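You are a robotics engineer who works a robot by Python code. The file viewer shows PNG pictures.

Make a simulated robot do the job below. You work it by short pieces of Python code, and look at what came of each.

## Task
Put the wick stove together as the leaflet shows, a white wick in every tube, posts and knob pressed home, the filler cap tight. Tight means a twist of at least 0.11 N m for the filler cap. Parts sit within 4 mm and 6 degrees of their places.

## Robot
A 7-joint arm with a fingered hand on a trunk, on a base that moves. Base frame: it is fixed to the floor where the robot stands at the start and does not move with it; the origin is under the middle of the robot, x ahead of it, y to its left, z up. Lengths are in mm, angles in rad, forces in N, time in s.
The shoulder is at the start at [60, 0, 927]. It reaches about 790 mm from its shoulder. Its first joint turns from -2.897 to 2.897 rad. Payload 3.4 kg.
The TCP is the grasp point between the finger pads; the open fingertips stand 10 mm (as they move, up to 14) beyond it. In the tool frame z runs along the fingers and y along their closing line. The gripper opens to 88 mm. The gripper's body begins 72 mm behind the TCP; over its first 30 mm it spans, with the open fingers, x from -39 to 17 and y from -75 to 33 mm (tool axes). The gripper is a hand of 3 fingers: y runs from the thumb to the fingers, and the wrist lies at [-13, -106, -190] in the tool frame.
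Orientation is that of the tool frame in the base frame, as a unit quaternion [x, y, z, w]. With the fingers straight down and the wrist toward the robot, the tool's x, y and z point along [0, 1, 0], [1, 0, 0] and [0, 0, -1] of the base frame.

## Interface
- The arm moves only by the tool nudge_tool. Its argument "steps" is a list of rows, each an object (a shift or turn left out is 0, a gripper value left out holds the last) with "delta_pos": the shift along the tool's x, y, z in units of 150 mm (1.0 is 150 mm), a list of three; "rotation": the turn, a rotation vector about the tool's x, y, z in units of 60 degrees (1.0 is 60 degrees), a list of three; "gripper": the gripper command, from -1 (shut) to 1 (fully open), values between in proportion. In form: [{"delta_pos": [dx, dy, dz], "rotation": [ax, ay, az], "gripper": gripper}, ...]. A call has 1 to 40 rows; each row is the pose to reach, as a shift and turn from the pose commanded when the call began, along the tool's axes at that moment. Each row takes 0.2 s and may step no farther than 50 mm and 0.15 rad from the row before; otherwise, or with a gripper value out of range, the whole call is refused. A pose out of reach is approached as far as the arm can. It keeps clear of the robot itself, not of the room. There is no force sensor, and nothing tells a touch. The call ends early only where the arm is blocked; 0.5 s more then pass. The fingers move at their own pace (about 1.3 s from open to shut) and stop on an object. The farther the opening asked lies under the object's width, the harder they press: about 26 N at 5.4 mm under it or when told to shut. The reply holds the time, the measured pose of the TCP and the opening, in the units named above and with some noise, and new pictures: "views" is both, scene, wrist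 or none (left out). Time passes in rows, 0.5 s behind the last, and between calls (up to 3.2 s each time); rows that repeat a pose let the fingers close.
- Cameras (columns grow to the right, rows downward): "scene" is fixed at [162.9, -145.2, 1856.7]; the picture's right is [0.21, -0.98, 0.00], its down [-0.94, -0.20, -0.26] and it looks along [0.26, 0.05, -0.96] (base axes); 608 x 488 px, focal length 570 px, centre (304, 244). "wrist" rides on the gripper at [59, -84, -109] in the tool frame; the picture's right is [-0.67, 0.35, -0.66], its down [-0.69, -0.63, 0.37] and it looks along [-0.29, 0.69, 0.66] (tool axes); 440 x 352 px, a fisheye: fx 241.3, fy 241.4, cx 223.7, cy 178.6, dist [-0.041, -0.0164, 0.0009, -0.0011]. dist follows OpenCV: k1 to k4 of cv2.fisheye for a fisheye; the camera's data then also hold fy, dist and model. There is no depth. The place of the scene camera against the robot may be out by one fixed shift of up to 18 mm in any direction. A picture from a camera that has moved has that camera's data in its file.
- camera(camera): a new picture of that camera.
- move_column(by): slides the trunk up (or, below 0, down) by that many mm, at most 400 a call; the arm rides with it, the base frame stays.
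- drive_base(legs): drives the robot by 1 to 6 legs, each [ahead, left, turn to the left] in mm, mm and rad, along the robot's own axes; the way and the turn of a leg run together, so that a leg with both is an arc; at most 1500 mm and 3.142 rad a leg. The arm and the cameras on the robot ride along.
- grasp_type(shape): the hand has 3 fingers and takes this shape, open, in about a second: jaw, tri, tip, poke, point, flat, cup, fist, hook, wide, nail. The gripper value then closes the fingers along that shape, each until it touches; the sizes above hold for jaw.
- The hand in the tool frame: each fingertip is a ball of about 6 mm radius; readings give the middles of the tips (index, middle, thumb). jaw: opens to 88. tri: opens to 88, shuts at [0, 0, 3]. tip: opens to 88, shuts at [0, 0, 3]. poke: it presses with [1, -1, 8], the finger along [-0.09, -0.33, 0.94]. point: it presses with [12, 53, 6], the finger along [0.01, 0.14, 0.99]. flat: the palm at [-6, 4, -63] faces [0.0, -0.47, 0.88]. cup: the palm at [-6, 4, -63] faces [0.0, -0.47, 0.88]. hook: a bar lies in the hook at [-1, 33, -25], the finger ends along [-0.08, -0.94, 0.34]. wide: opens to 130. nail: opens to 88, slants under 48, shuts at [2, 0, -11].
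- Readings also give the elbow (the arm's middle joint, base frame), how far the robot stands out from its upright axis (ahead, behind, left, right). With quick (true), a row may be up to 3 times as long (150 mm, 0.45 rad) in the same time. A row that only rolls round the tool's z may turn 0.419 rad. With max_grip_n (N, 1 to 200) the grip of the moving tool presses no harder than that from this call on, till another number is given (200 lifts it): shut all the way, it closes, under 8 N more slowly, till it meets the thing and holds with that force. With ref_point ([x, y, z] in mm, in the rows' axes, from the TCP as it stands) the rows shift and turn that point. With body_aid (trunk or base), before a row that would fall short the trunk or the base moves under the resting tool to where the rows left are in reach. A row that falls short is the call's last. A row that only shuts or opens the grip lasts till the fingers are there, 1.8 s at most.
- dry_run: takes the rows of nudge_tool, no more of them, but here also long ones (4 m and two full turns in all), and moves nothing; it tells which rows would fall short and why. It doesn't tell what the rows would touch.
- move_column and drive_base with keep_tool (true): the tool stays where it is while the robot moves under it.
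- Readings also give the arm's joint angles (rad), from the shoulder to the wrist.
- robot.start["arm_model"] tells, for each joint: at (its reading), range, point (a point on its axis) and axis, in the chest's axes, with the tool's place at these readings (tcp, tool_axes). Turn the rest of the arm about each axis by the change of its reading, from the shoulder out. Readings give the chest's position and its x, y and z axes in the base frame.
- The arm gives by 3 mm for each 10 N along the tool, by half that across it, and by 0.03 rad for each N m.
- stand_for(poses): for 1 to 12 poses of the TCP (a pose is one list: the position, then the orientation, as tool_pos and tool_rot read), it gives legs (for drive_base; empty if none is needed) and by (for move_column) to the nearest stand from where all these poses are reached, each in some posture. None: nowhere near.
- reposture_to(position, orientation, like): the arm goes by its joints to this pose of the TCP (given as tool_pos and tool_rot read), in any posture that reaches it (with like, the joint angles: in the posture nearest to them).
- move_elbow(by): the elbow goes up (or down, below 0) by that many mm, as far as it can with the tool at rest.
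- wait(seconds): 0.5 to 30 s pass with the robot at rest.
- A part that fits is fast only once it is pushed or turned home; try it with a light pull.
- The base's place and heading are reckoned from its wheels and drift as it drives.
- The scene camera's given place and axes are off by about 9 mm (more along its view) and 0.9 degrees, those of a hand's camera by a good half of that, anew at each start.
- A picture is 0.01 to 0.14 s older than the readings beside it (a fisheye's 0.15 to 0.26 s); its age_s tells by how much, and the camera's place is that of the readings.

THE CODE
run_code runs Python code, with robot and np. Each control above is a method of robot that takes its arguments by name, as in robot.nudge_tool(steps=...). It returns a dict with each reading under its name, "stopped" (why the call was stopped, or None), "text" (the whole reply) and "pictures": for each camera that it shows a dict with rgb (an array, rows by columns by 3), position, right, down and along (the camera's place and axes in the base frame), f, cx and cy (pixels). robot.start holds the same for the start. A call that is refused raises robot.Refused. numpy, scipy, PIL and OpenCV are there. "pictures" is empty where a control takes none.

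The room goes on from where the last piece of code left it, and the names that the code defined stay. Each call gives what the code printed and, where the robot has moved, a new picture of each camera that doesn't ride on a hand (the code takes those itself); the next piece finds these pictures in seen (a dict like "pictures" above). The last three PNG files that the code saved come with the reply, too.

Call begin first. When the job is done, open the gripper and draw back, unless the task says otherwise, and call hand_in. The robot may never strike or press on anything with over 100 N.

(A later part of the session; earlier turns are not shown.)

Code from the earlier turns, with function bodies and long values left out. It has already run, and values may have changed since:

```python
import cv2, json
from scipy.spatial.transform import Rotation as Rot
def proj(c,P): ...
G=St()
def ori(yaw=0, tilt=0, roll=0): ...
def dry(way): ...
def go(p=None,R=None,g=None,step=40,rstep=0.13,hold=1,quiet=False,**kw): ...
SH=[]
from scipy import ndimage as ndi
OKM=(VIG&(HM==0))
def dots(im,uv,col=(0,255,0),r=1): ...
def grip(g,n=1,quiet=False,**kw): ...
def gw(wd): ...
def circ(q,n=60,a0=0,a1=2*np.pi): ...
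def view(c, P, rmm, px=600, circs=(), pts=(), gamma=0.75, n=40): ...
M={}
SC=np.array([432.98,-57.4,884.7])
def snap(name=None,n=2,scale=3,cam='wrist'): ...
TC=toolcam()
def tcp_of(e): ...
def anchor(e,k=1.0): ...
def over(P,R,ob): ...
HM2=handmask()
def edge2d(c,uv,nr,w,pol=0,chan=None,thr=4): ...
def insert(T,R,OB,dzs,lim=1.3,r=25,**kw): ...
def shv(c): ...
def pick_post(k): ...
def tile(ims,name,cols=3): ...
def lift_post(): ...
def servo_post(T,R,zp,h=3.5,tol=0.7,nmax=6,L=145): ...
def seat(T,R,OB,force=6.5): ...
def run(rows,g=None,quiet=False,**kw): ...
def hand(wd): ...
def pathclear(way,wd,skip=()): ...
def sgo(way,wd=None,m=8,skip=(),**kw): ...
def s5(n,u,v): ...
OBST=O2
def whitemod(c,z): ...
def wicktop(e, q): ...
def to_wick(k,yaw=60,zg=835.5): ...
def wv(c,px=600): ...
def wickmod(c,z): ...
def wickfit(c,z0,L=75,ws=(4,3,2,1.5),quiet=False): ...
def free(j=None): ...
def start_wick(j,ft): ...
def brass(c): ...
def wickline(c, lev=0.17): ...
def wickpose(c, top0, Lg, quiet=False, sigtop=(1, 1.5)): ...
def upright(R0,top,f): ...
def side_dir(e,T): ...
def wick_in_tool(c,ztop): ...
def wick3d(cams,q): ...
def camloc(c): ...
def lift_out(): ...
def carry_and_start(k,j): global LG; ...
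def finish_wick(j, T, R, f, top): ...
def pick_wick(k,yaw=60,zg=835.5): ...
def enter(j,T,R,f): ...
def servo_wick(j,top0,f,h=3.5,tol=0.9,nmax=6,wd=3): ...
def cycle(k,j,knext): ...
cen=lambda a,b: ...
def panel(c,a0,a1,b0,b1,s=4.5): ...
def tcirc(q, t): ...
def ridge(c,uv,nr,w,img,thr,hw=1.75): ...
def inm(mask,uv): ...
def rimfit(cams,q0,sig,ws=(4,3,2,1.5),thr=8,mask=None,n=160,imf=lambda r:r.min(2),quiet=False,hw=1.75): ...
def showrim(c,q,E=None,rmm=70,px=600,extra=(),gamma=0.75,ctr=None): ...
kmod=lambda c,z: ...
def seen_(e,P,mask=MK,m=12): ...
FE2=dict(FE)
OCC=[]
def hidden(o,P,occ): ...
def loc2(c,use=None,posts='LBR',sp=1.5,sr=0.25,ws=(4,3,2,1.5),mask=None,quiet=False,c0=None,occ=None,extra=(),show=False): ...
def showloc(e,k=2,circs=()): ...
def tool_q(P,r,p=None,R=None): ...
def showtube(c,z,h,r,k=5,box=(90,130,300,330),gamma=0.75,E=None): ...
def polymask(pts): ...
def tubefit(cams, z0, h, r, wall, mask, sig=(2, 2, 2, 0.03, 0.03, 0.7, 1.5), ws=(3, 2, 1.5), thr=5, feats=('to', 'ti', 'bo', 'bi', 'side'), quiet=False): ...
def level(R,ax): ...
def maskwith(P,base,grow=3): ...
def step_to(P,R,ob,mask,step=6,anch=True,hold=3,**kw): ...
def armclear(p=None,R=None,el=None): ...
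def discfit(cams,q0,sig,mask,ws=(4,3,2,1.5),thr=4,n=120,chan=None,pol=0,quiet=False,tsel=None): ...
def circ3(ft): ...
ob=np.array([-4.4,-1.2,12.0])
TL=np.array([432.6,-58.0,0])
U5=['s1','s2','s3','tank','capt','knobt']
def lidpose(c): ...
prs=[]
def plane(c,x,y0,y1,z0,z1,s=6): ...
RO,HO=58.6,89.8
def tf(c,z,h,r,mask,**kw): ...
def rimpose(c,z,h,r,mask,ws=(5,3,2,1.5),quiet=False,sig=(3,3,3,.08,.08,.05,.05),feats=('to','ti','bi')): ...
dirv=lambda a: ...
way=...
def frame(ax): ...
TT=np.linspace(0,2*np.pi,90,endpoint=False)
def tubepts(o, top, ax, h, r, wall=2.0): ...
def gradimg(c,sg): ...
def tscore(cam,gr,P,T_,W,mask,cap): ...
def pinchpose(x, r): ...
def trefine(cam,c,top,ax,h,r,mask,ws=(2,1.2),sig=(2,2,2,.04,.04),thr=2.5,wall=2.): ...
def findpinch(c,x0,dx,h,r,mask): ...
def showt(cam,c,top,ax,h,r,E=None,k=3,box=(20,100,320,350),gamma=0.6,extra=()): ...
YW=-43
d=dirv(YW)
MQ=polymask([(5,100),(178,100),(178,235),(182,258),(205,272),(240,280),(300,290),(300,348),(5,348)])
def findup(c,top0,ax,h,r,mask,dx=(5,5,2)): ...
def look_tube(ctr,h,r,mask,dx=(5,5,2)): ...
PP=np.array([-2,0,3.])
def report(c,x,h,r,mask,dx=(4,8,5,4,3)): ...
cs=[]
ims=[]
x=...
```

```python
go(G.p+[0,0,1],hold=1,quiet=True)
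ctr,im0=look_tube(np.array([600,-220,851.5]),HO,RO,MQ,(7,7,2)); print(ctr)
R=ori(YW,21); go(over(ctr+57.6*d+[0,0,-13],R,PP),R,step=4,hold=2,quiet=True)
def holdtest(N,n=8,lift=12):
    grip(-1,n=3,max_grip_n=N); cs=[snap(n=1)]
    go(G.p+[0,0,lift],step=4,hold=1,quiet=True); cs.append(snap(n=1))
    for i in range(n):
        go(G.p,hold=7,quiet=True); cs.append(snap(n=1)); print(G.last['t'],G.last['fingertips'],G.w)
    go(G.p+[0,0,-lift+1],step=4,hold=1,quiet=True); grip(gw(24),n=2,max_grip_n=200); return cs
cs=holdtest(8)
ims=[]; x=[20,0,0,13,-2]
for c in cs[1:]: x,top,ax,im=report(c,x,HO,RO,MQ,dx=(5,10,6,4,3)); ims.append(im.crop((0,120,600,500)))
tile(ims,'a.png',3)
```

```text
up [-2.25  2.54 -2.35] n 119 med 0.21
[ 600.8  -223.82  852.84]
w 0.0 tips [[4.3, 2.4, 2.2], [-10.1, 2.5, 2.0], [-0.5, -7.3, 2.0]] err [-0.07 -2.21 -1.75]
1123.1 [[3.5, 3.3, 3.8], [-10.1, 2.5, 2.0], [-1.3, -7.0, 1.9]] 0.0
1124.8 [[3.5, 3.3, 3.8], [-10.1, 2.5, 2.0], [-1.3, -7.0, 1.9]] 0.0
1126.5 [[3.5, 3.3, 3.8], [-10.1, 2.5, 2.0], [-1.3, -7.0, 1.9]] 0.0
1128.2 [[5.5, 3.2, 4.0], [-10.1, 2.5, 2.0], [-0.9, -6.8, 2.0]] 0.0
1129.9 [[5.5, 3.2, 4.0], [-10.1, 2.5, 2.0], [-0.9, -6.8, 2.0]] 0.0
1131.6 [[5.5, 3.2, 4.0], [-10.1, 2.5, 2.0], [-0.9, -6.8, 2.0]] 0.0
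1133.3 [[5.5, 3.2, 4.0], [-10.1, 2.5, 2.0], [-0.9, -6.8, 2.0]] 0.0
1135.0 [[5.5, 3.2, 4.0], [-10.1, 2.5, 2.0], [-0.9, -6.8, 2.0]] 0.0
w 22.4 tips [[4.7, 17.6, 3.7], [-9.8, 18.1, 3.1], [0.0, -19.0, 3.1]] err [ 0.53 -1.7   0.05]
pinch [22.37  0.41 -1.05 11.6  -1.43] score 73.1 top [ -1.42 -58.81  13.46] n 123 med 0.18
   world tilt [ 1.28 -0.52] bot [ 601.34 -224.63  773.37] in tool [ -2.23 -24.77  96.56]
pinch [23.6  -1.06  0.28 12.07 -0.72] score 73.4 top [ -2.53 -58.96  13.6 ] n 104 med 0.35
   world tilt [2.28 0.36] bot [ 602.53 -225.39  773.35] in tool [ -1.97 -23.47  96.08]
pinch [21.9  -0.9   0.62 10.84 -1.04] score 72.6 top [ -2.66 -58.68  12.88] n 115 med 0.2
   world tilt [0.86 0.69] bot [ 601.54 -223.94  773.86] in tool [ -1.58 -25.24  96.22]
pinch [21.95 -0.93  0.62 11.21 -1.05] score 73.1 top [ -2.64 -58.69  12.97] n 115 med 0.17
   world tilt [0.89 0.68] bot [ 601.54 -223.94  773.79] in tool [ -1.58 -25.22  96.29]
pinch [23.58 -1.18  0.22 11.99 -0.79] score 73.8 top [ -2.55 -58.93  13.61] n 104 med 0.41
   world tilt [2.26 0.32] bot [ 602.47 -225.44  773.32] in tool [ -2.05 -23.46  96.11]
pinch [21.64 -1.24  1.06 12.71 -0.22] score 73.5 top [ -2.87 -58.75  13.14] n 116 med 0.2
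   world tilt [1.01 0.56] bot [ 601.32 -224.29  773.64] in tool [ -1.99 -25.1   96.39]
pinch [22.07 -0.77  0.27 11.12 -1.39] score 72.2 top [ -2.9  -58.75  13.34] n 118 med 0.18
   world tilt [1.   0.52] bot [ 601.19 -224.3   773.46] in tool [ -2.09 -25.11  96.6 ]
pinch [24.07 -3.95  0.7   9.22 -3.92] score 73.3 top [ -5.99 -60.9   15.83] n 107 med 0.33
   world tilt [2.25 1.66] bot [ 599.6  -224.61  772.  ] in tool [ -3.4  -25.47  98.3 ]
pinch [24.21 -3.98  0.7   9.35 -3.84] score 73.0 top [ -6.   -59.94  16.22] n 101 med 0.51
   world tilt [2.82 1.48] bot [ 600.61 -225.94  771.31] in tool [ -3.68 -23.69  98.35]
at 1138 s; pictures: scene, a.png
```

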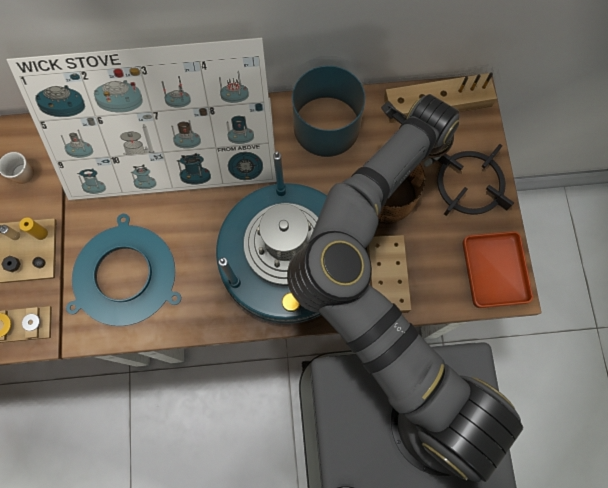

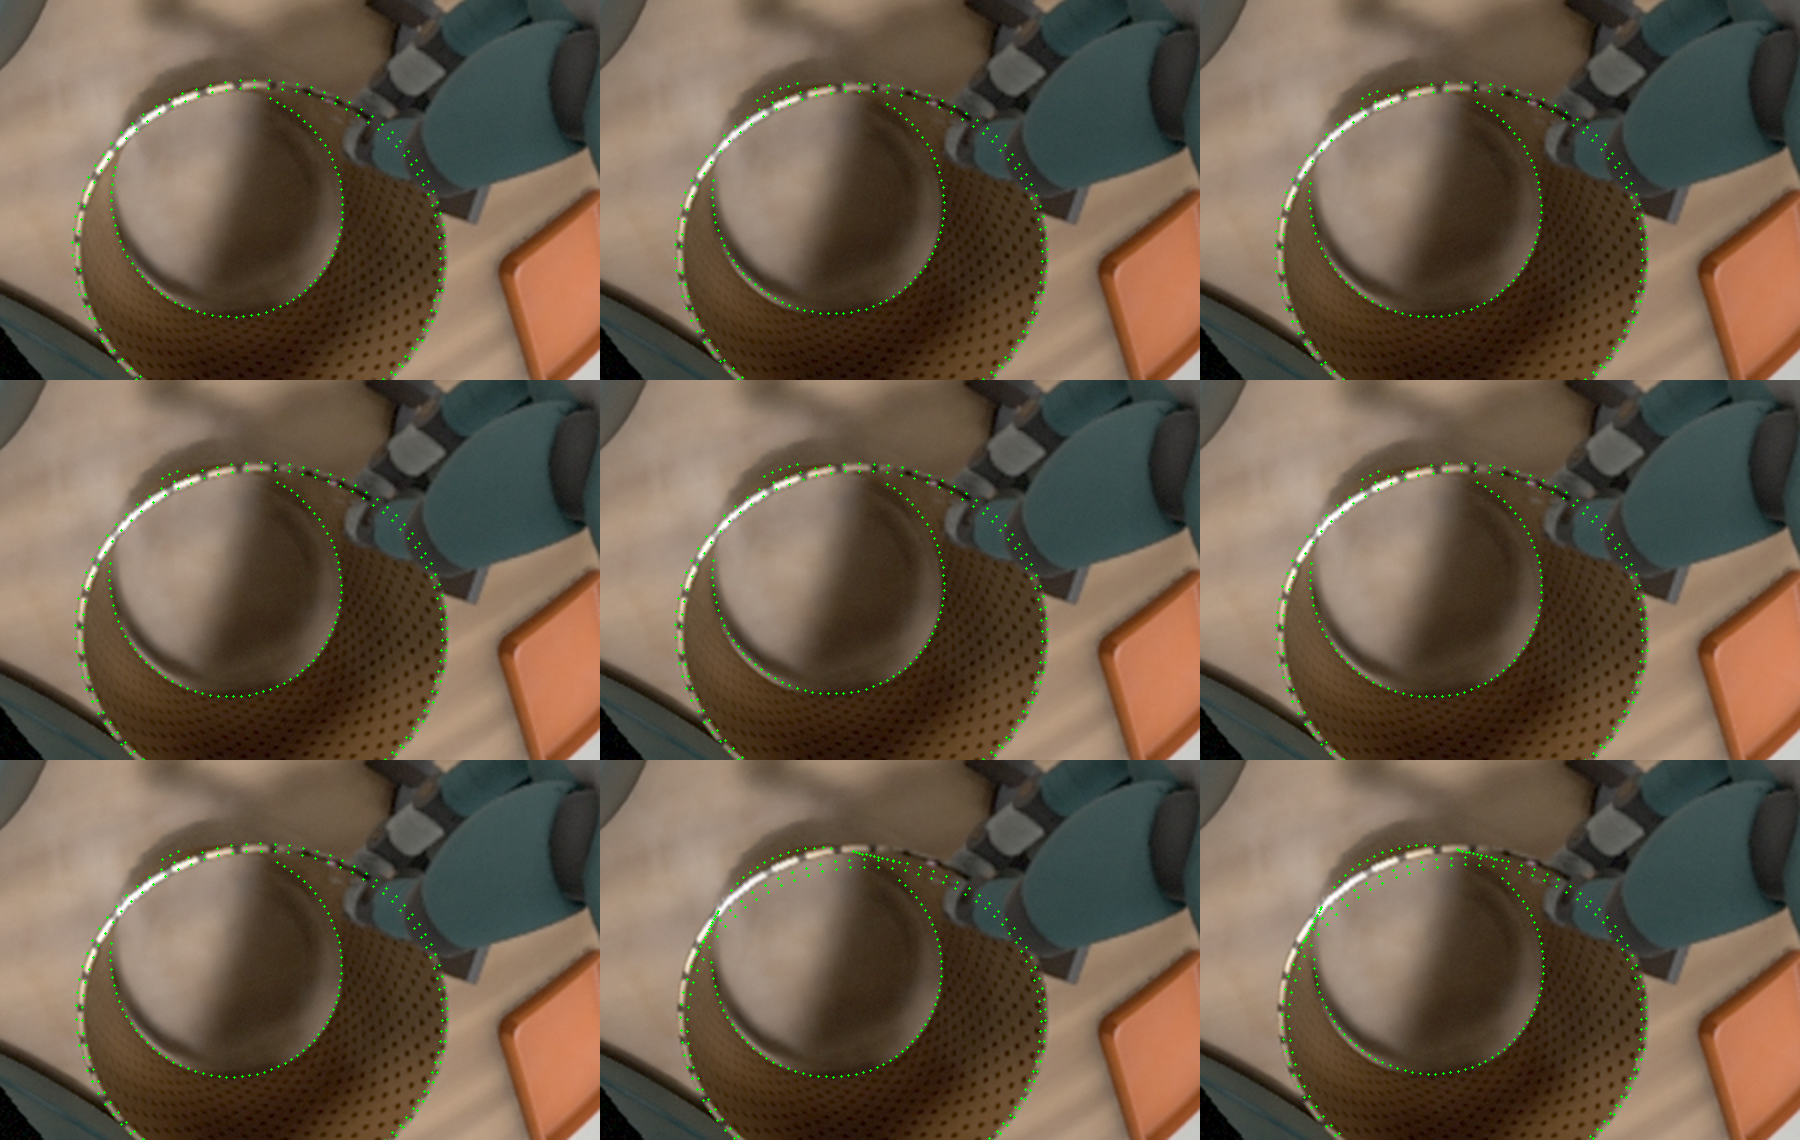

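```python
def inliers(cam,c,top,ax,h,r,mask,wall=2.):
    P,T_,W=tubepts(cam['position'],top,ax,h,r,wall); uv=proj(cam,P); tg=proj(cam,P+0.5*T_)-uv; tg/=np.linalg.norm(tg,axis=1)[:,None]+1e-9; nr=np.c_[tg[:,1],-tg[:,0]]
    ok,e=edge2d(c,uv,nr,1.2,thr=2.5); ok&=inm(mask,uv)&(W>0); return np.exp(-(((uv-e)*nr).sum(1)[ok]/0.5)**2).sum()
def track(c,top,ax,h,r,mask,n=10,s=(1.2,0.02),sig=(1.5,1.5,1.,.03,.03),quiet=False):
    rng=np.random.default_rng(0); best=None
    for i in range(n):
        k=0 if i==0 else 1; t_,a_,E,med=trefine(TC,c,top+k*rng.normal(0,s[0],3)*[1,1,.5],ax+k*rng.normal(0,s[1],3),h,r,mask,ws=(2.5,1.5,1.2),sig=sig); sc=inliers(TC,c,t_,a_,h,r,mask)-0.3*np.linalg.norm(t_-top)
        if best is None or sc>best[0]: best=(sc,t_,a_,med)
    sc,t_,a_,med=best
    if not quiet: print('track',round(sc),round(med,2),'top',t_,'bot',t_+h*a_,'tilt',np.degrees([np.arcsin(a_[0]),np.arctan2(a_[1],a_[2])]))
    return t_,a_
go(G.p+[0,0,-1],hold=1,quiet=True)
ctr,im0=look_tube(np.array([601.5,-224,851.5]),HO,RO,MQ,(4,4,1.5)); print(ctr)
R=ori(YW,22); go(over(ctr+57.6*d+[0,0,-12.5],R,PP),R,step=4,hold=2,quiet=True)
grip(-1,n=3,max_grip_n=8); OBST.pop('outer')
go(G.p+[0,0,12],step=4,hold=2,quiet=True); c=snap(n=2); x,top,ax,im=report(c,[22,0,0,12,-1.5],HO,RO,MQ,dx=(3,5,3,3,2)); top,ax=track(c,top,ax,HO,RO,MQ); ims=[showt(TC,c,top,ax,HO,RO,k=2)]
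assert abs(x[1])<4.5 and x[3]>9
def smooth(way,vmax=16,acc=3.,hold=2,**kw):
    # rows along a polyline with gentle starts and stops
    rows=[]; p0,R0=G.p,G.R
    for p,R1 in way:
        p=np.asarray(p,float); rv=(R0.inv()*R1).as_rotvec(); L=max(np.linalg.norm(p-p0),np.linalg.norm(rv)*200,1e-6); n=max(2,int(np.ceil(max(1.57*L/vmax,np.sqrt(4.93*L/acc)))))
        for i in range(1,n+1): s=0.5-0.5*np.cos(np.pi*i/n); rows.append((p0+(p-p0)*s,R0*Rot.from_rotvec(rv*s)))
        p0,R0=p,R1
    return run(rows+[rows[-1]]*hold,quiet=True,**kw)
ob=top+HO*ax; way=[(over([*(G.p+R.apply(ob))[:2],1022],R,ob),R),(over([*SC[:2],1022],R,ob),R),(over([*SC[:2],992],R,ob),R)]
print(dry(way).split('\n')[0]); smooth(way[:1],vmax=24); c=snap(n=2); top,ax=track(c,top,ax,HO,RO,MQ); ims.append(showt(TC,c,top,ax,HO,RO,k=2)); print(G.last['fingertips'],armclear()); tile(ims,'a.png',2)
```

```text
up [-1.22 -0.98  0.44] n 118 med 0.27
[ 599.88 -224.16  851.44]
w 0.0 tips [[5.3, 2.9, 4.0], [-8.8, 3.9, 3.5], [0.4, -6.2, 2.0]] err [ 0.1  -0.74 -1.53]
pinch [22.88 -5.   -0.33 14.99 -0.88] score 58.6 top [ -8.32 -58.55  11.79] n 102 med 0.29
   world tilt [ 0.82 -0.04] bot [ 596.49 -229.72  774.94] in tool [ -8.38 -23.72  94.56]
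track 80 0.18 top [ -9.8  -58.26  12.7 ] bot [ -9.14 -23.58  95.53] tilt [ 0.42 22.72]
Traceback (most recent call last):
  File "code170", line 17, in <module>
    assert abs(x[1])<4.5 and x[3]>9
           ^^^^^^^^^^^^^^^^^^^^^^^^
AssertionError
at 1142 s; pictures: scene
```

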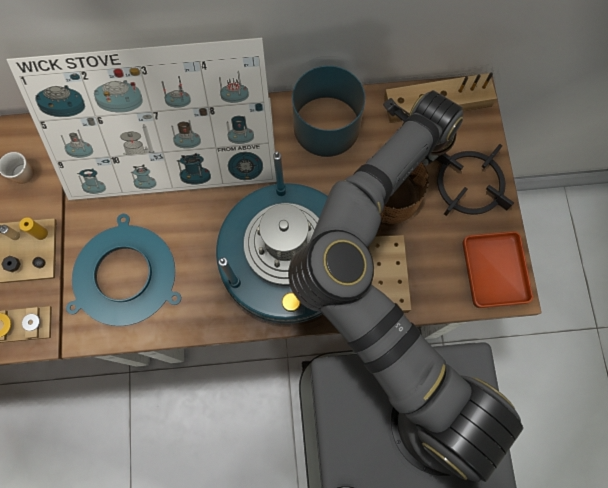

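```python
def smooth(way,vmax=16,acc=3.,hold=2,**kw):
    rows=[]; p0,R0=G.p,G.R
    for p,R1 in way:
        p=np.asarray(p,float); rv=(R0.inv()*R1).as_rotvec(); L=max(np.linalg.norm(p-p0),np.linalg.norm(rv)*200,1e-6); n=max(2,int(np.ceil(max(1.57*L/vmax,np.sqrt(4.93*L/acc)))))
        for i in range(1,n+1): s=0.5-0.5*np.cos(np.pi*i/n); rows.append((p0+(p-p0)*s,R0*Rot.from_rotvec(rv*s)))
        p0,R0=p,R1
    return run(rows+[rows[-1]]*hold,quiet=True,**kw)
cs=[]
for i in range(2):
    go(G.p,hold=8,quiet=True); cs.append(snap(n=2)); print(G.last['t'],G.last['fingertips'])
for c in cs: top,ax=track(c,top,ax,HO,RO,MQ); ims.append(showt(TC,c,top,ax,HO,RO,k=2))
tile(ims,'a.png',3)
```

```text
1143.7 [[5.3, 2.9, 4.0], [-9.2, 3.3, 2.1], [-0.1, -7.2, 2.3]]
1145.6 [[5.3, 2.9, 4.0], [-9.2, 3.3, 2.1], [-0.1, -7.2, 2.3]]
track 88 0.18 top [ -8.87 -58.89  12.53] bot [ -7.1  -24.55  95.49] tilt [ 1.12 22.49]
track 83 0.17 top [ -7.26 -58.51  12.02] bot [ -7.15 -24.18  95.  ] tilt [ 0.07 22.47]
at 1146 s; pictures: scene, a.png
```

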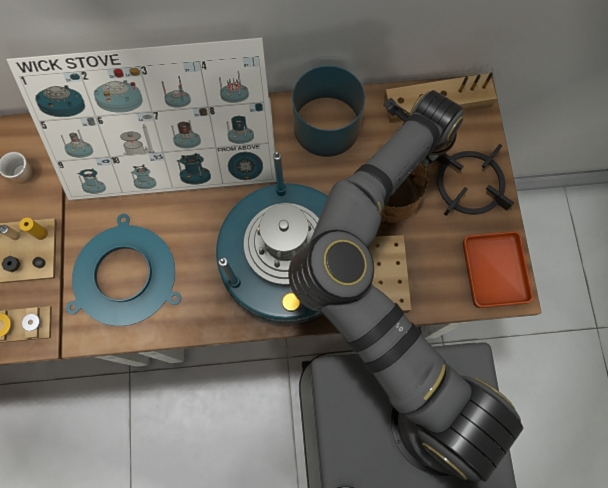

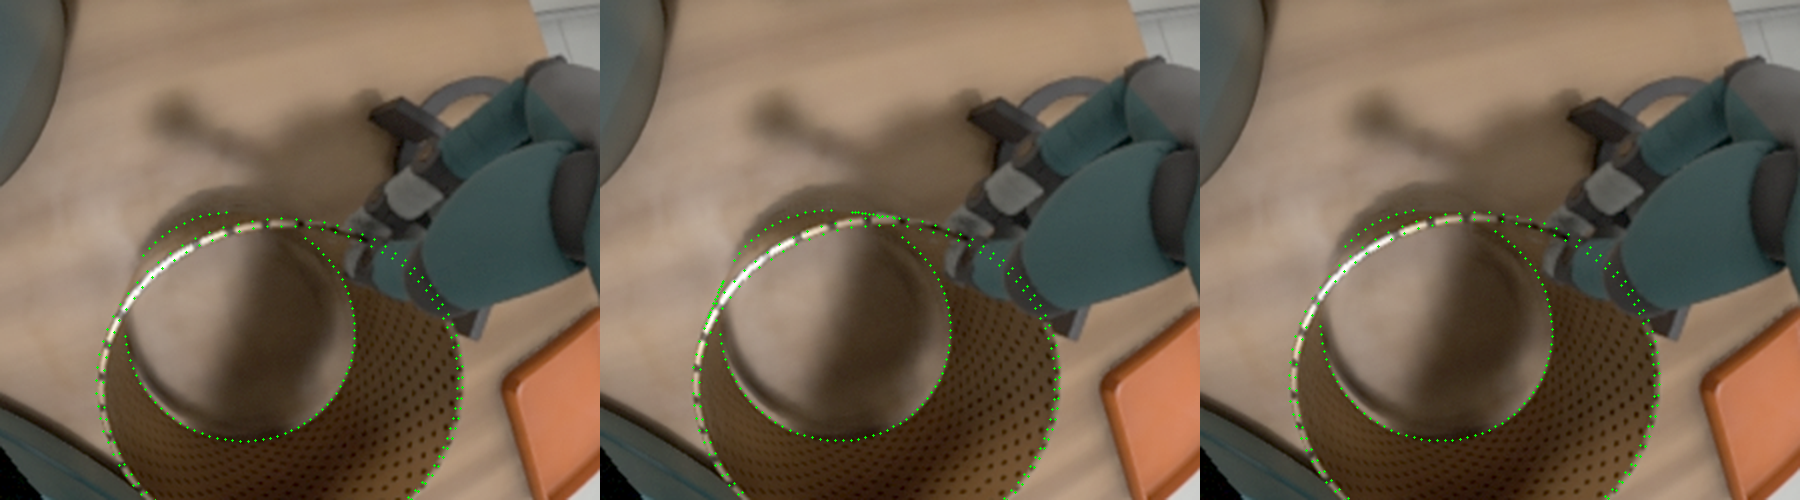

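```python
ob=top+HO*ax; way=[(over([*(G.p+R.apply(ob))[:2],1020],R,ob),R),(over([*SC[:2],1020],R,ob),R),(over([*SC[:2],992],R,ob),R)]
t_=dry(way).split('\n')[0]; print(t_); assert t_.startswith('every')
smooth(way[:1],vmax=24,hold=0); c=snap(n=1); print(G.last['t'],G.last['fingertips'])
smooth(way[1:2],vmax=22,hold=3); c2=snap(n=2); print(G.last['t'],G.last['fingertips'],armclear(),G.last['joint angles'])
ims=[]
for c_ in (c,c2): top,ax=track(c_,top,ax,HO,RO,MQ,s=(2,0.03)); ims.append(showt(TC,c_,top,ax,HO,RO,k=2,box=(0,0,440,352)))
tile(ims,'a.png',2)
```

```text
every row is in reach
1150.4 [[5.3, 2.9, 4.0], [-9.2, 3.3, 2.1], [-0.1, -7.2, 2.3]]
1155.0 [[5.3, 2.9, 4.0], [-9.2, 3.3, 2.1], [-0.1, -7.2, 2.3]] ([(233.0, 'postR'), (235.2, 'postL')], array([ 165., -122., 1209.])) [-1.506, 1.133, -1.925, 1.62, 0.904, 1.684, 0.747]
track 86 0.2 top [ -6.75 -58.49  12.59] bot [ -7.14 -23.89  95.46] tilt [-0.25 22.66]
track 84 0.2 top [ -6.48 -58.49  12.55] bot [ -7.13 -23.81  95.38] tilt [-0.42 22.72]
at 1155 s; pictures: scene, a.png
```

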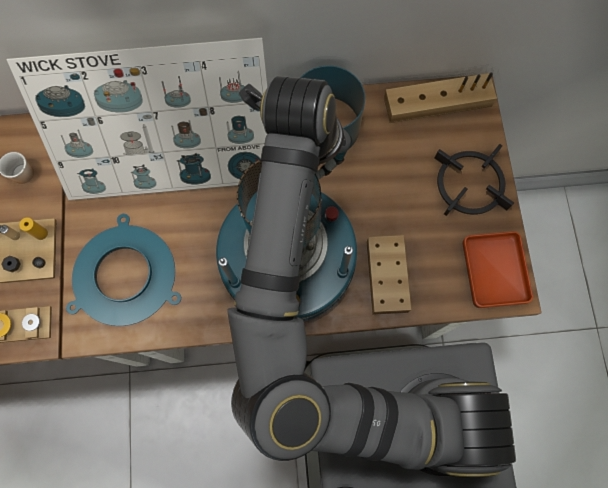

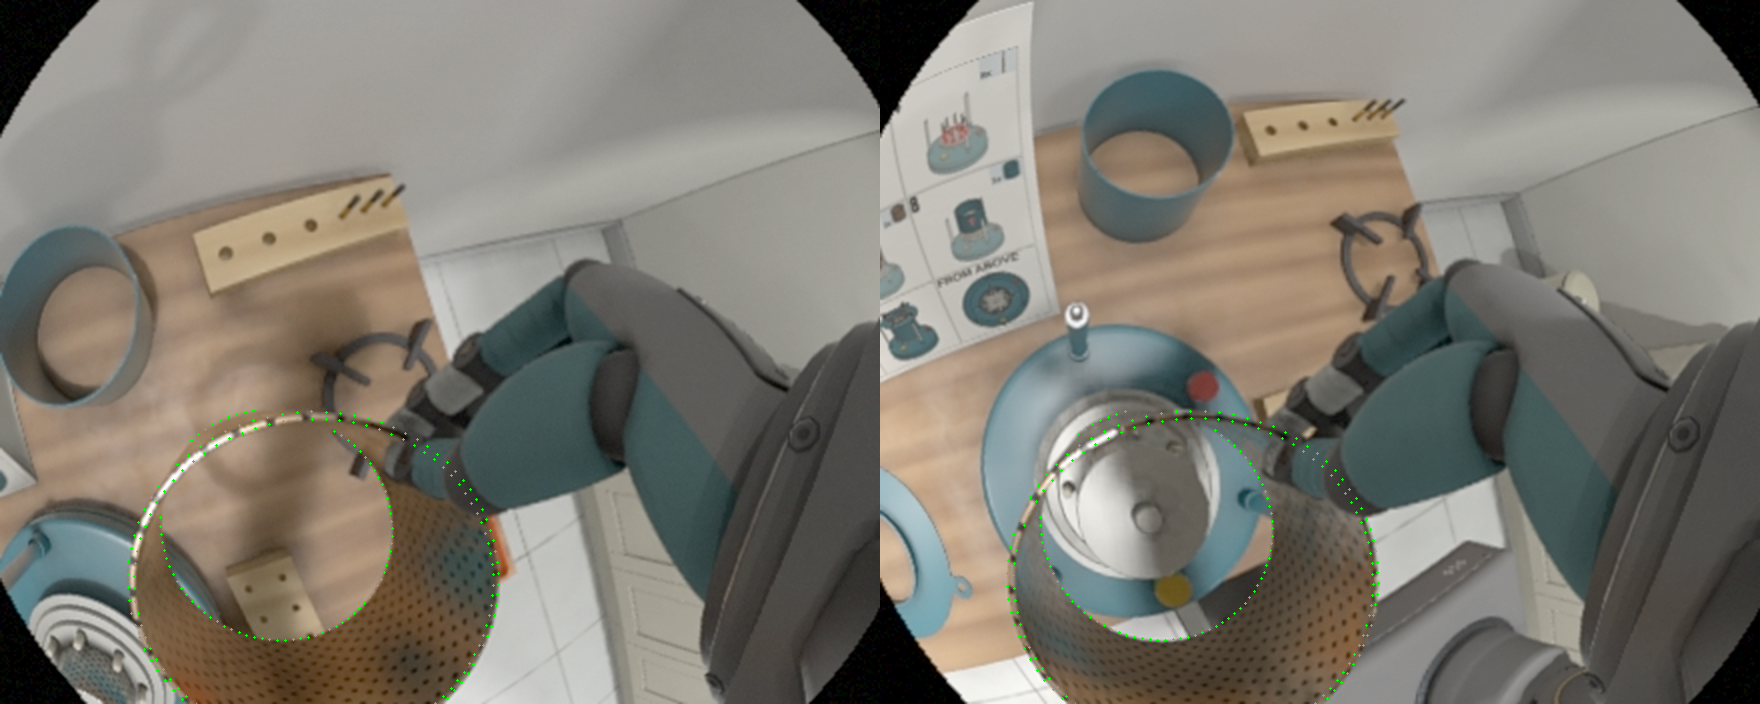

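```python
ql,_=discfit([es_ for es_ in (prs[0][1],prs[1][1],loc2(SH[462],use=U5,quiet=True))],[*TL[:2],962,40,0,0],[2,2,1,.5,1e-4,1e-4],OKM,ws=(2,1.5))
M['lidt']=ql[:4]; FE2['lidt']=(None,0,None,0,60)
def wallmask(top,ax,h,r,base,grow=3):
    from scipy.spatial import ConvexHull
    a,b,ax=frame(ax); u=np.cos(TT)[:,None]*a+np.sin(TT)[:,None]*b; pm=lambda P:polymask(proj(TC,P)); uv=proj(TC,np.r_[top+r*u,top+h*ax+r*u]); H=polymask(uv[ConvexHull(uv).vertices])
    W=(H|pm(top+r*u))&~(pm(top+(r-2)*u)&pm(top+h*ax+(r-2)*u)); return base&~ndi.binary_dilation(W,iterations=grow)
HB=polymask([(0,0),(440,0),(440,150),(300,120),(275,125),(215,165),(186,205),(186,240),(205,250),(240,265),(300,245),(345,300),(345,352),(0,352)])&(ndi.binary_erosion(c2['rgb'].max(2)>12,iterations=4))
U7=['tank','capt','knobt','lidt','s3']
def sleeve_step(P,h,r,use,anch=True,vmax=10,relevel=False,occ=None,mask=None,show=()):
    global top,ax,R
    if relevel: R=level(R,ax)
    ob=top+h*ax; smooth([(over(P,R,ob),R)],vmax=vmax,hold=3); c=snap(n=2); top,ax=track(c,top,ax,h,r,MQ if mask is None else mask,n=6)
    e=loc2(c,use=use,mask=wallmask(top,ax,h,r,HB),occ=occ,sp=1.2,sr=0.2,ws=(3,2,1.5)); a,Ra=tcp_of(e); aw=Ra.apply(ax)
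    print('   t',G.last['t'],'foot err',a+Ra.apply(top+h*ax)-P,'tilt',np.degrees(aw[:2]),'hand vis-cmd',a-G.p)
    if anch: G.p,G.R=a,Ra
    im=showt(TC,c,top,ax,h,r,k=3,box=(20,130,300,350),extra=[(e,q) for q in show]); dots(im,(e['E']-[20,130]+0.5)*3-0.5,(255,0,255),1); return im
e=loc2(c2,use=U7,mask=wallmask(top,ax,HO,RO,HB),occ=[],ws=(5,4,3,2,1.5)); anchor(e)
ims=[sleeve_step(np.r_[SC[:2],985],HO,RO,U7,relevel=True,occ=[],show=[M['lidt'],M['s1']])]; tile(ims,'a.png',2)
```

```text
disc [432.58 -58.22 963.57  39.54] [-0. -0.] n [118, 118, 82] med 0.18
loc2 537 [ 0.92  0.04 -0.68] [-0.24 -0.04  0.08] [('tank', 21), ('capt', 28), ('knobt', 14), ('lidt', 51), ('s3', 26), ('B', 44), ('R', 4)] med 0.21 sd [0.56 0.51 0.47]
anchor [ 1.38 -0.08 -0.93] [-0.48  0.23 -0.31]
track 89 0.18 top [ -6.66 -58.41  12.18] bot [ -6.12 -25.07  95.57] tilt [ 0.34 21.79]
loc2 538 [0.21 0.27 0.1 ] [-0.1   0.02  0.11] [('tank', 10), ('capt', 22), ('knobt', 14), ('lidt', 55), ('s3', 19), ('B', 44)] med 0.17 sd [0.42 0.42 0.4 ]
   t 1157.3 foot err [1.15 2.09 0.67] tilt [-0.13  1.27] hand vis-cmd [1.16 0.17 0.3 ]
at 1157 s; pictures: scene, a.png
```

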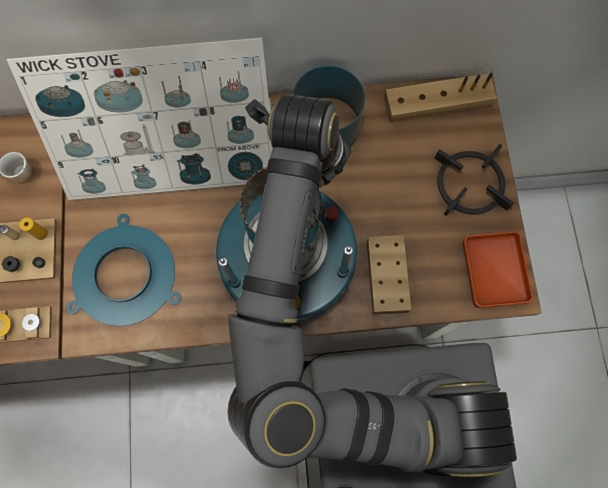

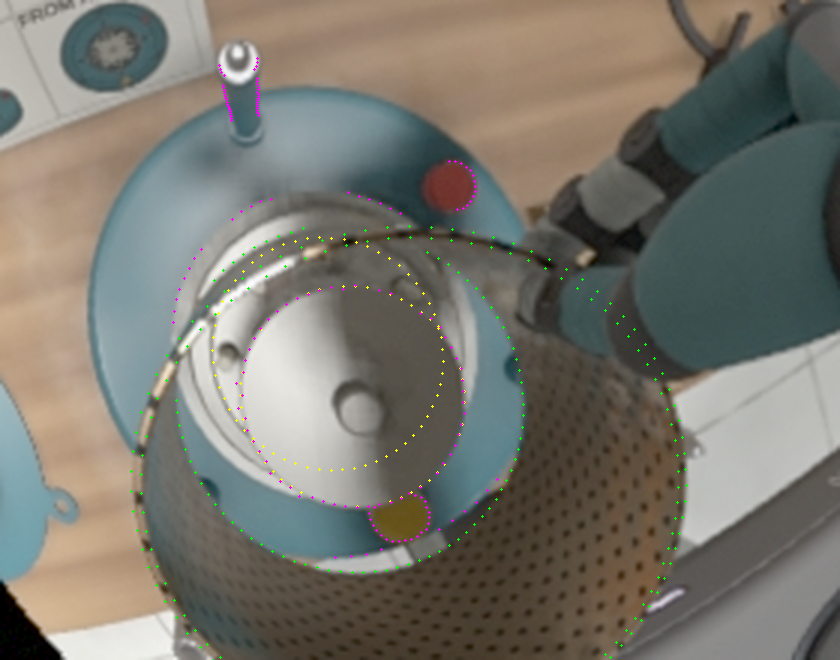

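```python
M['tank2']=M['tank'].copy(); FE2['tank2']=('near',1,[1,0,-1],90,40)
def camat(p,R_):
    e=dict(TC); e['position']=p+R_.apply(TC['position']); e['right'],e['down'],e['along']=(R_.apply(TC[k]) for k in('right','down','along')); return e
def nolid(P,h,r):
    from scipy.spatial import ConvexHull
    e=camat(over(P,R,top+h*ax),R); uv=proj(e,np.r_[circ(M['lidt'],40),circ([*SC[:2],P[2],37],40)]); return MQ&~ndi.binary_dilation(polymask(uv[ConvexHull(uv).vertices]),iterations=4)
U8=['tank','knobt','lidt','s3']; ims=[]
for zz in (917,893):
    P=np.r_[SC[:2],zz]; ims.append(sleeve_step(P,HO,RO,U8,relevel=zz>900,occ=[],show=[M['lidt'],M['s1']],mask=nolid(P,HO,RO)))
    err=G.p+G.R.apply(top+HO*ax)-P
    if np.hypot(*err[:2])>4: break
tile(ims,'a.png',2)
```

```text
track 52 0.27 top [ -6.43 -58.48  11.91] bot [ -6.   -25.49  95.43] tilt [ 0.28 21.56]
loc2 539 [ 2.07 -0.11  1.07] [-0.08  0.01  0.15] [('knobt', 14), ('lidt', 29), ('s3', 26), ('L', 5), ('B', 46), ('R', 20)] med 0.16 sd [0.39 0.29 0.58]
   t 1160.2 foot err [-0.88  0.38 -0.01] tilt [-0.37  0.13] hand vis-cmd [-0.32  0.29 -0.42]
track 51 0.36 top [ -4.56 -57.48  11.71] bot [ -8.59 -24.27  95.05] tilt [-2.57 21.73]
loc2 540 [ 1.49 -0.34  0.09] [-0.03  0.02  0.12] [('knobt', 9), ('lidt', 20), ('s3', 28), ('L', 5), ('B', 47), ('R', 28)] med 0.12 sd [0.35 0.24 0.57]
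   t 1162.3 foot err [-1.47 -3.21  0.69] tilt [-2.05 -2.22] hand vis-cmd [-0.7  -0.38  0.84]
at 1162 s; pictures: scene, a.png
```

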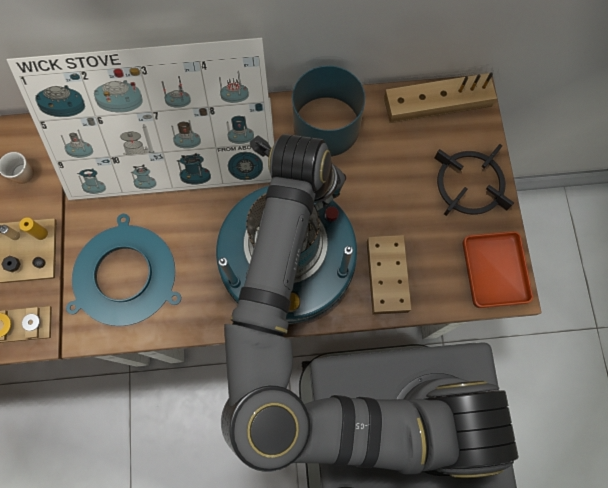

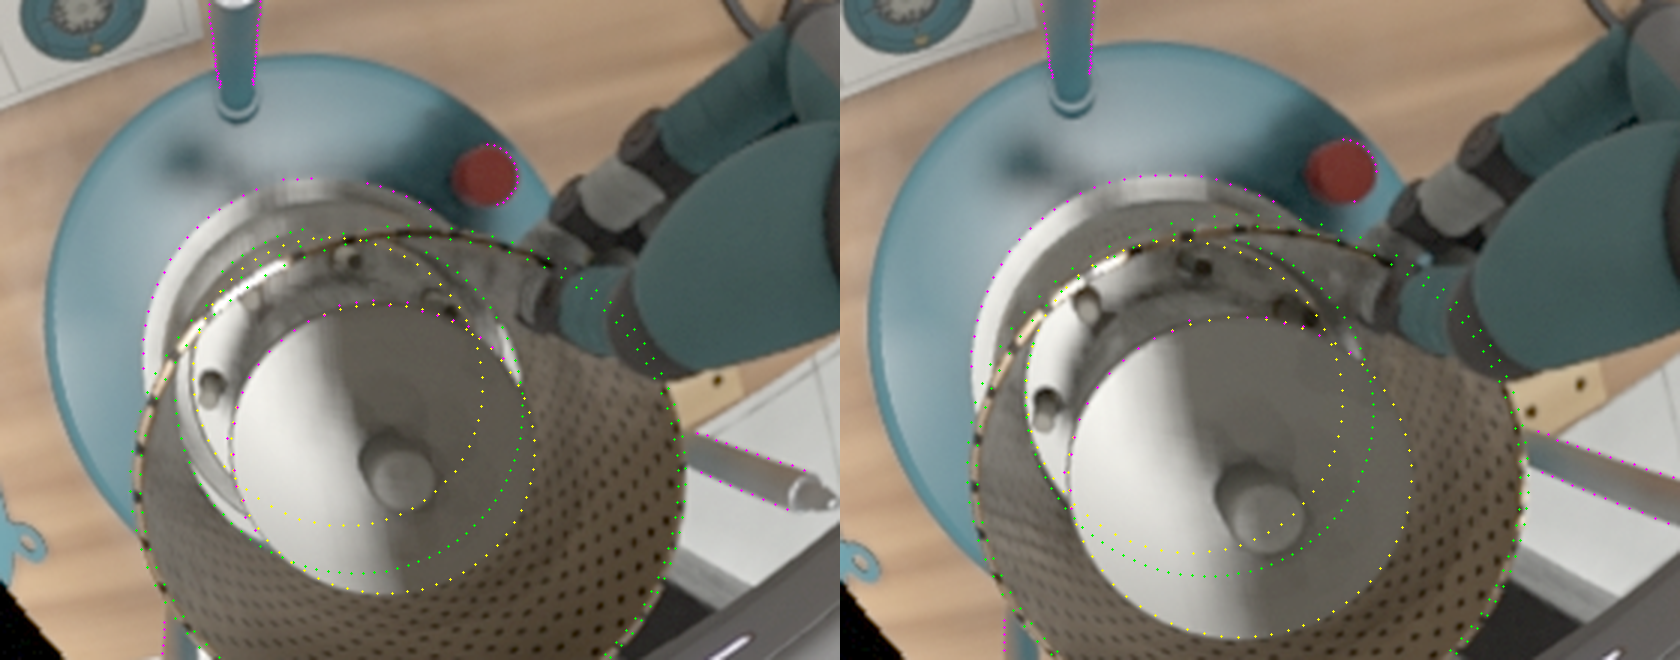

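```python
def flow(c0,c1,boxes):
    out=[]
    for u0,v0,u1,v1 in boxes:
        f=lambda c:(lambda g:g-ndi.gaussian_filter(g,3))(np.log(c['rgb'].astype(np.float32).sum(2)+10))
        A=cv2.resize(f(c0)[v0:v1,u0:u1],None,fx=4,fy=4,interpolation=cv2.INTER_CUBIC); B=cv2.resize(f(c1)[v0-4:v1+4,u0-4:u1+4],None,fx=4,fy=4,interpolation=cv2.INTER_CUBIC)
        m=cv2.matchTemplate(B,A,cv2.TM_CCOEFF_NORMED); i,j=np.unravel_index(m.argmax(),m.shape); out.append(((j-16)/4,(i-16)/4,round(float(m.max()),2)))
    return out
BX=[(215,280,245,320),(85,315,105,345),(195,320,225,345)]
for i in (537,539,540): print(i,flow(SH[538],SH[i],BX))
top=np.array([-6.55,-58.45,12.1]); ax=np.array([-6.05,-25.2,95.5])-top; ax/=np.linalg.norm(ax)
print(G.p+G.R.apply(top+HO*ax)-np.r_[SC[:2],0],np.degrees(G.R.apply(ax)[:2]))
e=loc2(SH[540],use=['tank2','knobt','lidt','s3'],mask=wallmask(top,ax,HO,RO,HB),occ=[],sp=1.2,sr=0.2,ws=(3,2,1.5)); a,Ra=tcp_of(e); print(a+Ra.apply(top+HO*ax)-np.r_[SC[:2],0])
showt(TC,SH[540],top,ax,HO,RO,k=5,box=(50,170,260,350),extra=[(e,M['s1']),(e,M['s2'])]).save('a.png')
```

```text
537 [(np.float64(0.25), np.float64(0.5), 0.89), (np.float64(0.0), np.float64(-1.0), 0.71), (np.float64(0.25), np.float64(0.25), 0.94)]
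539 [(np.float64(-0.25), np.float64(0.0), 0.94), (np.float64(-0.25), np.float64(0.0), 0.8), (np.float64(-0.25), np.float64(0.0), 0.96)]
540 [(np.float64(0.25), np.float64(1.25), 0.87), (np.float64(-1.25), np.float64(-2.0), 0.54), (np.float64(-0.25), np.float64(1.25), 0.89)]
[ -0.49  -0.65 893.58] [-0.07 -0.12]
loc2 540 [ 1.64 -0.32 -1.04] [-0.05  0.11  0.14] [('tank2', 35), ('knobt', 9), ('lidt', 19), ('s3', 30), ('L', 5), ('B', 44), ('R', 28)] med 0.17 sd [0.3  0.22 0.43]
[ -0.65  -0.74 892.54]
at 1162 s; pictures: a.png
```

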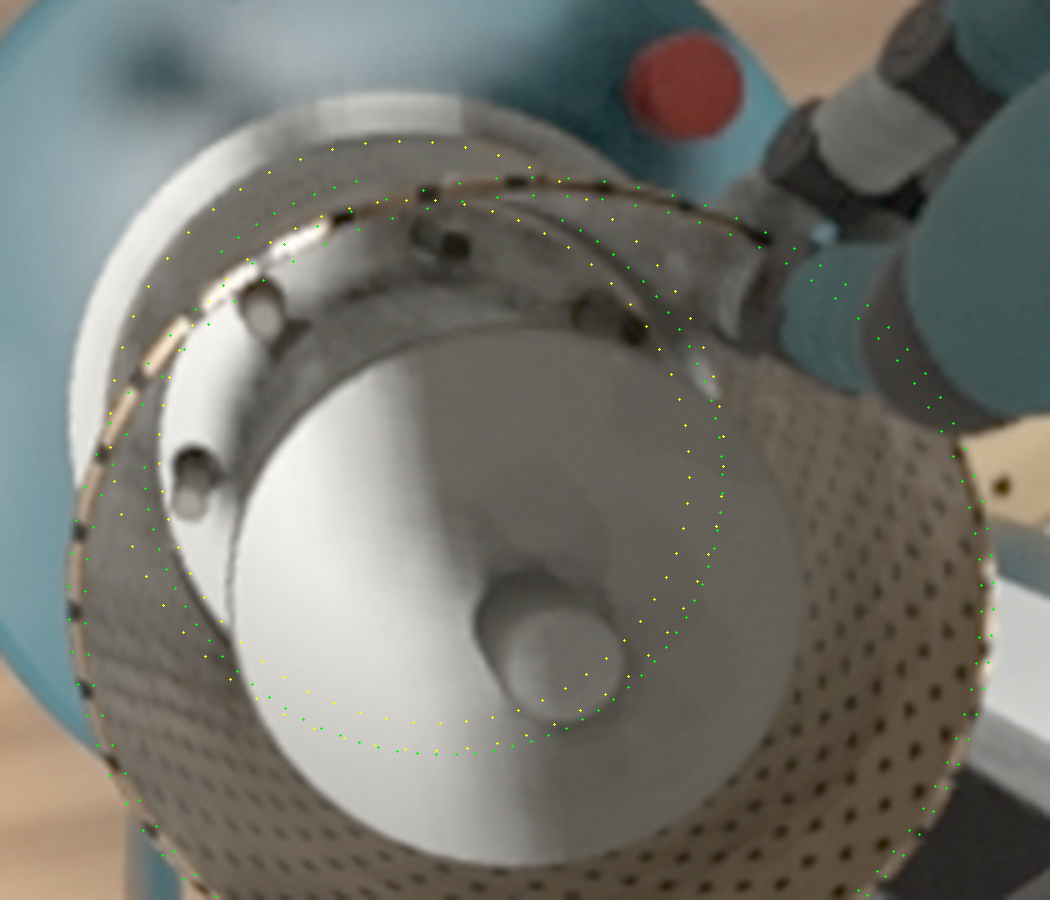

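```python
cref=SH[540]; ob=top+HO*ax; G.p=G.p+[0,0,-0.5]; ims=[]
for zz in (886,882,879,877):
    go(over(np.r_[SC[:2],zz]+[-0.2,-0.2,0],R,ob),R,step=3,hold=3,quiet=True); c=snap(n=2); fl=flow(cref,c,BX); print(zz,G.last['t'],G.mp-G.p,np.array(fl).tolist())
    e=loc2(c,use=['tank2','knobt','lidt','s3'],mask=wallmask(top,ax,HO,RO,HB),occ=[],sp=1.2,sr=0.2,ws=(3,2,1.5),quiet=True); a,Ra=tcp_of(e); print('   foot',a+Ra.apply(ob)-np.r_[SC[:2],0])
    ims.append(showt(TC,c,top,ax,HO,RO,k=4,box=(50,170,260,350)))
    if np.abs(np.array(fl)[[0,2],:2]).max()>=2.5 or min(fl[0][2],fl[2][2])<0.6: break
tile(ims,'a.png',2)
```

```text
886 1163.6 [-1.32  1.44 -0.2 ] [[0.0, 0.0, 0.95], [-0.5, -0.25, 0.76], [0.25, 0.0, 0.78]]
   foot [  0.37   0.65 885.1 ]
882 1164.7 [-0.61  0.55  0.2 ] [[-0.5, 0.0, 0.88], [-4.0, -0.5, 0.53], [-0.75, 0.25, 0.72]]
   foot [  0.19  -0.36 880.63]
879 1166.0 [-0.29 -1.35  0.8 ] [[-0.75, -0.25, 0.86], [-4.0, 0.5, 0.45], [-0.75, -0.25, 0.67]]
   foot [  0.29  -0.69 877.94]
877 1166.9 [ 0.2  -0.04  1.7 ] [[0.25, -0.75, 0.87], [-4.0, 1.0, 0.53], [0.75, -0.25, 0.66]]
   foot [  0.52  -0.98 877.37]
at 1167 s; pictures: scene, a.png
```

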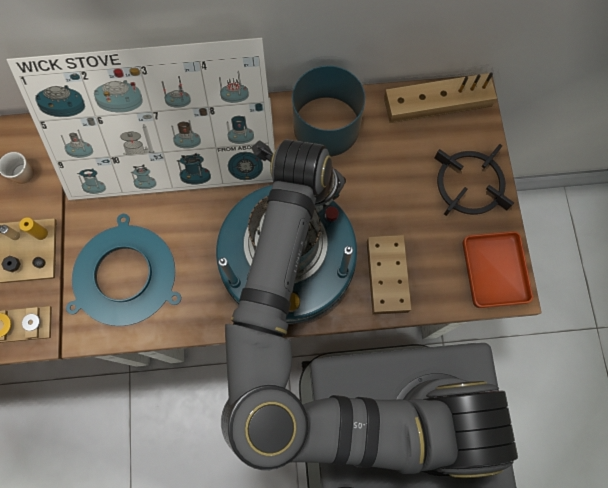

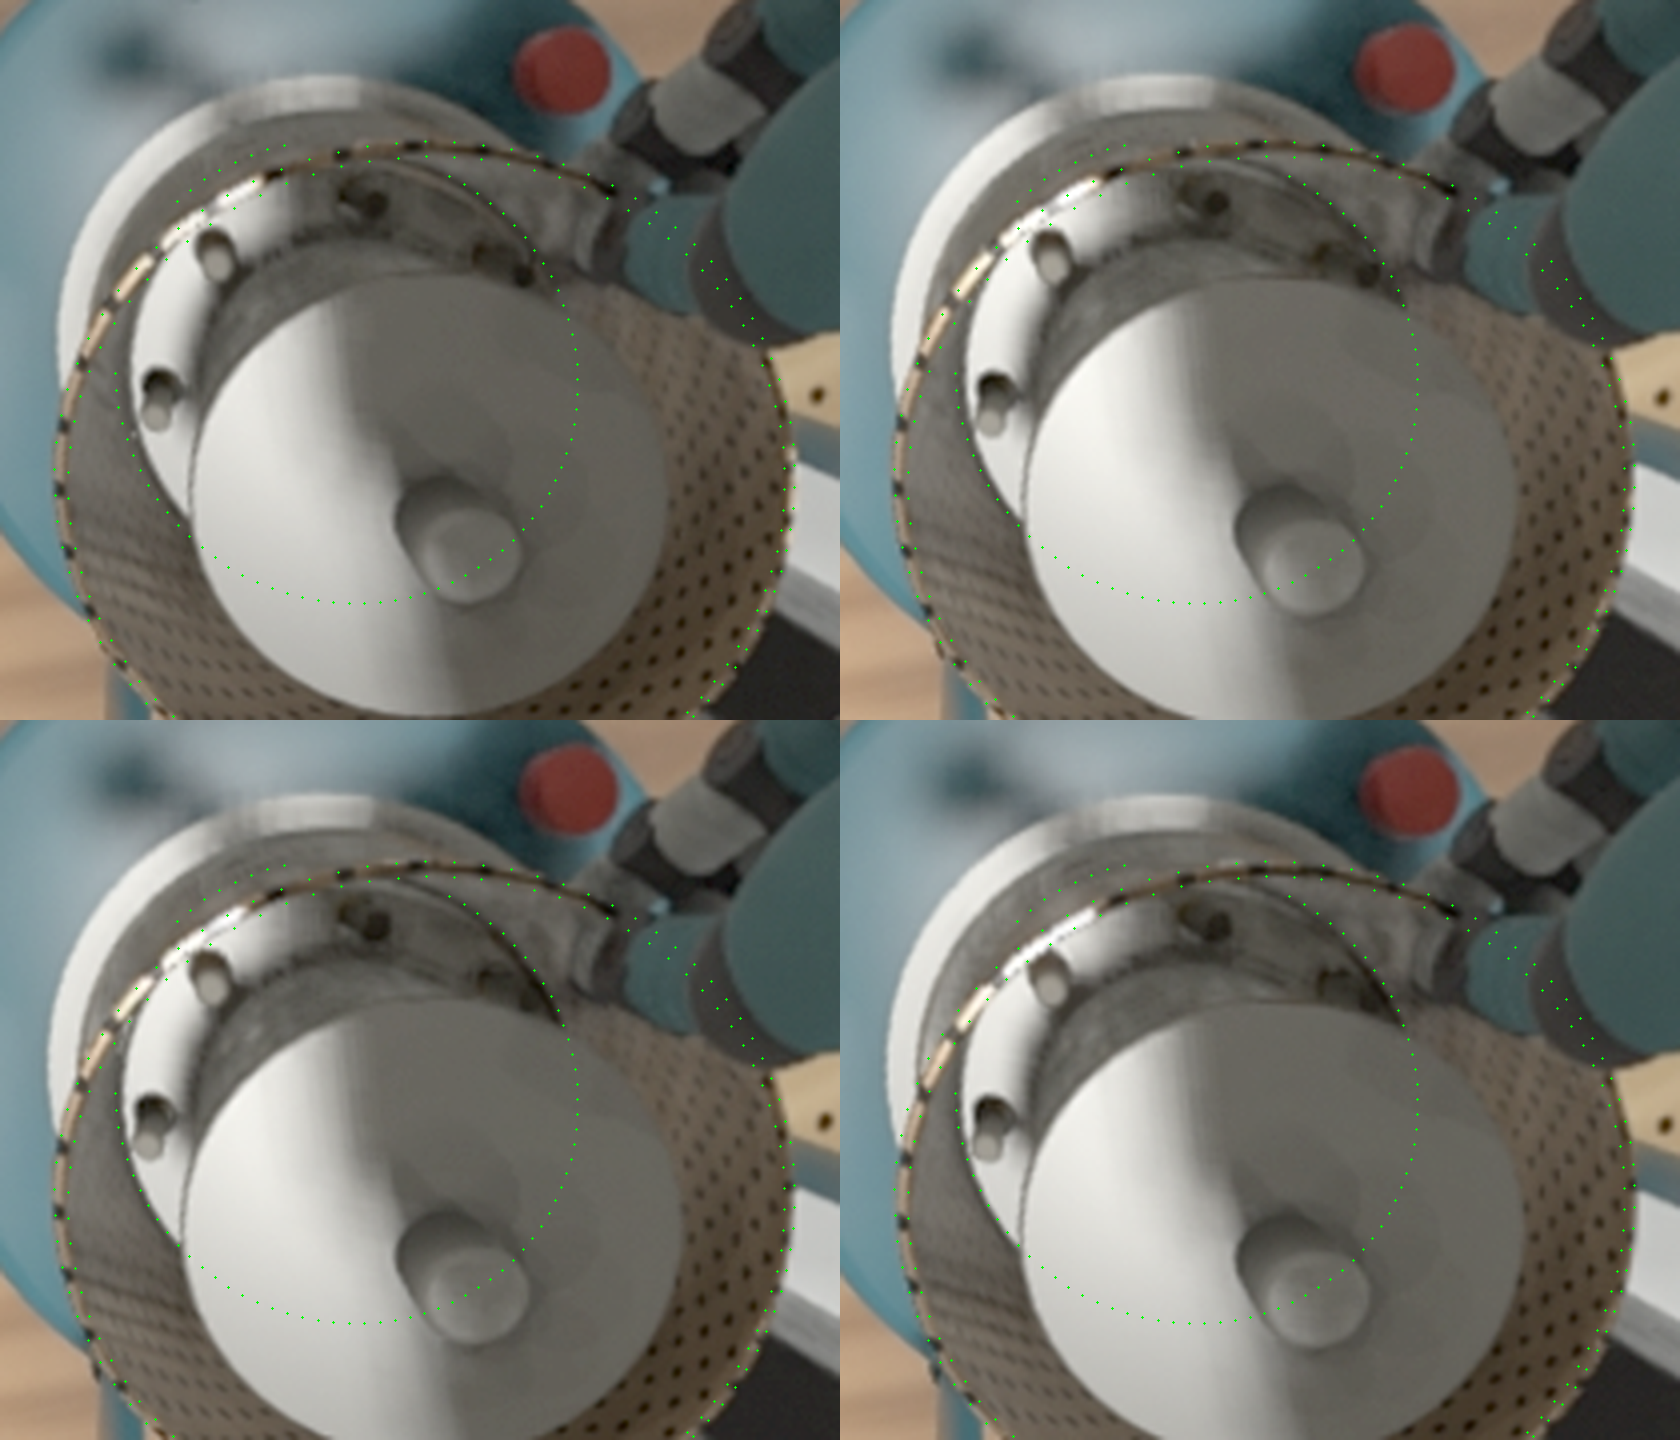

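```python
go(G.p+[0,0,1],hold=1,quiet=True); grip(gw(8),n=3,max_grip_n=200); c0=snap(n=1)
go(G.p+[0,0,10],step=3,hold=1,quiet=True); c1=snap(n=1); go(G.p+[0,0,30],step=8,hold=0,quiet=True)
OBST['outer']=(SC[0],SC[1],877,967,58.6,56.6); OCC[:]=[(SC[0],SC[1],877,967,59)]
sgo([(G.p+[0,0,60],R),([500,-110,1070],ori(30))],wd=10,hold=0,quiet=True); grip(1,n=3,quiet=True); es=[]
for p,R_ in [([500,-110,1070],ori(30)),([440,-90,1060],ori(-10))]:
    sgo([(p,R_)],hold=3,quiet=True); c=snap(n=3); es.append(loc2(c,use=['tank','capt','knobt','s3']))
ims=[]
for e in es:
    t_,a_,E,med=trefine(e,e,np.r_[SC[:2],967.],np.array([0,0,-1.]),HO,RO,OKM&HM2,ws=(2,1.5,1.2)); print(t_,np.degrees(a_[:2]),med)
    q,_=discfit([e],np.r_[M['lidt'],0,0],[2,2,1,.01,.03,.03],OKM,ws=(2,1.5))
    ims.append(view(e,[*SC[:2],930],105,850,[[*SC[:2],967,58.6],[*SC[:2],877.1,58.6],M['lidt']],n=50))
tile(ims,'a.png',2)
```

```text
w 6.8 tips [[5.3, 10.1, 4.2], [-8.9, 8.9, 2.8], [-0.9, -10.0, 2.9]] err [0.2  0.06 0.2 ]
loc2 547 [ 0.47 -1.29  0.21] [-0.03  0.09  0.05] [('tank', 21), ('capt', 16), ('knobt', 14), ('s3', 31), ('B', 48), ('R', 47)] med 0.18 sd [0.47 0.66 0.48]
loc2 548 [ 0.48  0.05 -1.57] [-0.07 -0.01 -0.03] [('tank', 12), ('capt', 28), ('s3', 39), ('L', 42), ('B', 47), ('R', 12)] med 0.15 sd [0.44 0.47 0.5 ]
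[433.38 -58.49 966.91] [1.05 0.41] 0.2588464460035167
disc [432.76 -58.21 963.22  39.54] [-0.86  0.11] n [118] med 0.09
[433.42 -58.23 966.47] [ 0.06 -0.25] 0.2019868672971303
disc [432.36 -58.06 963.61  39.54] [-0.73 -0.82] n [117] med 0.12
at 1188 s; pictures: scene, a.png
```

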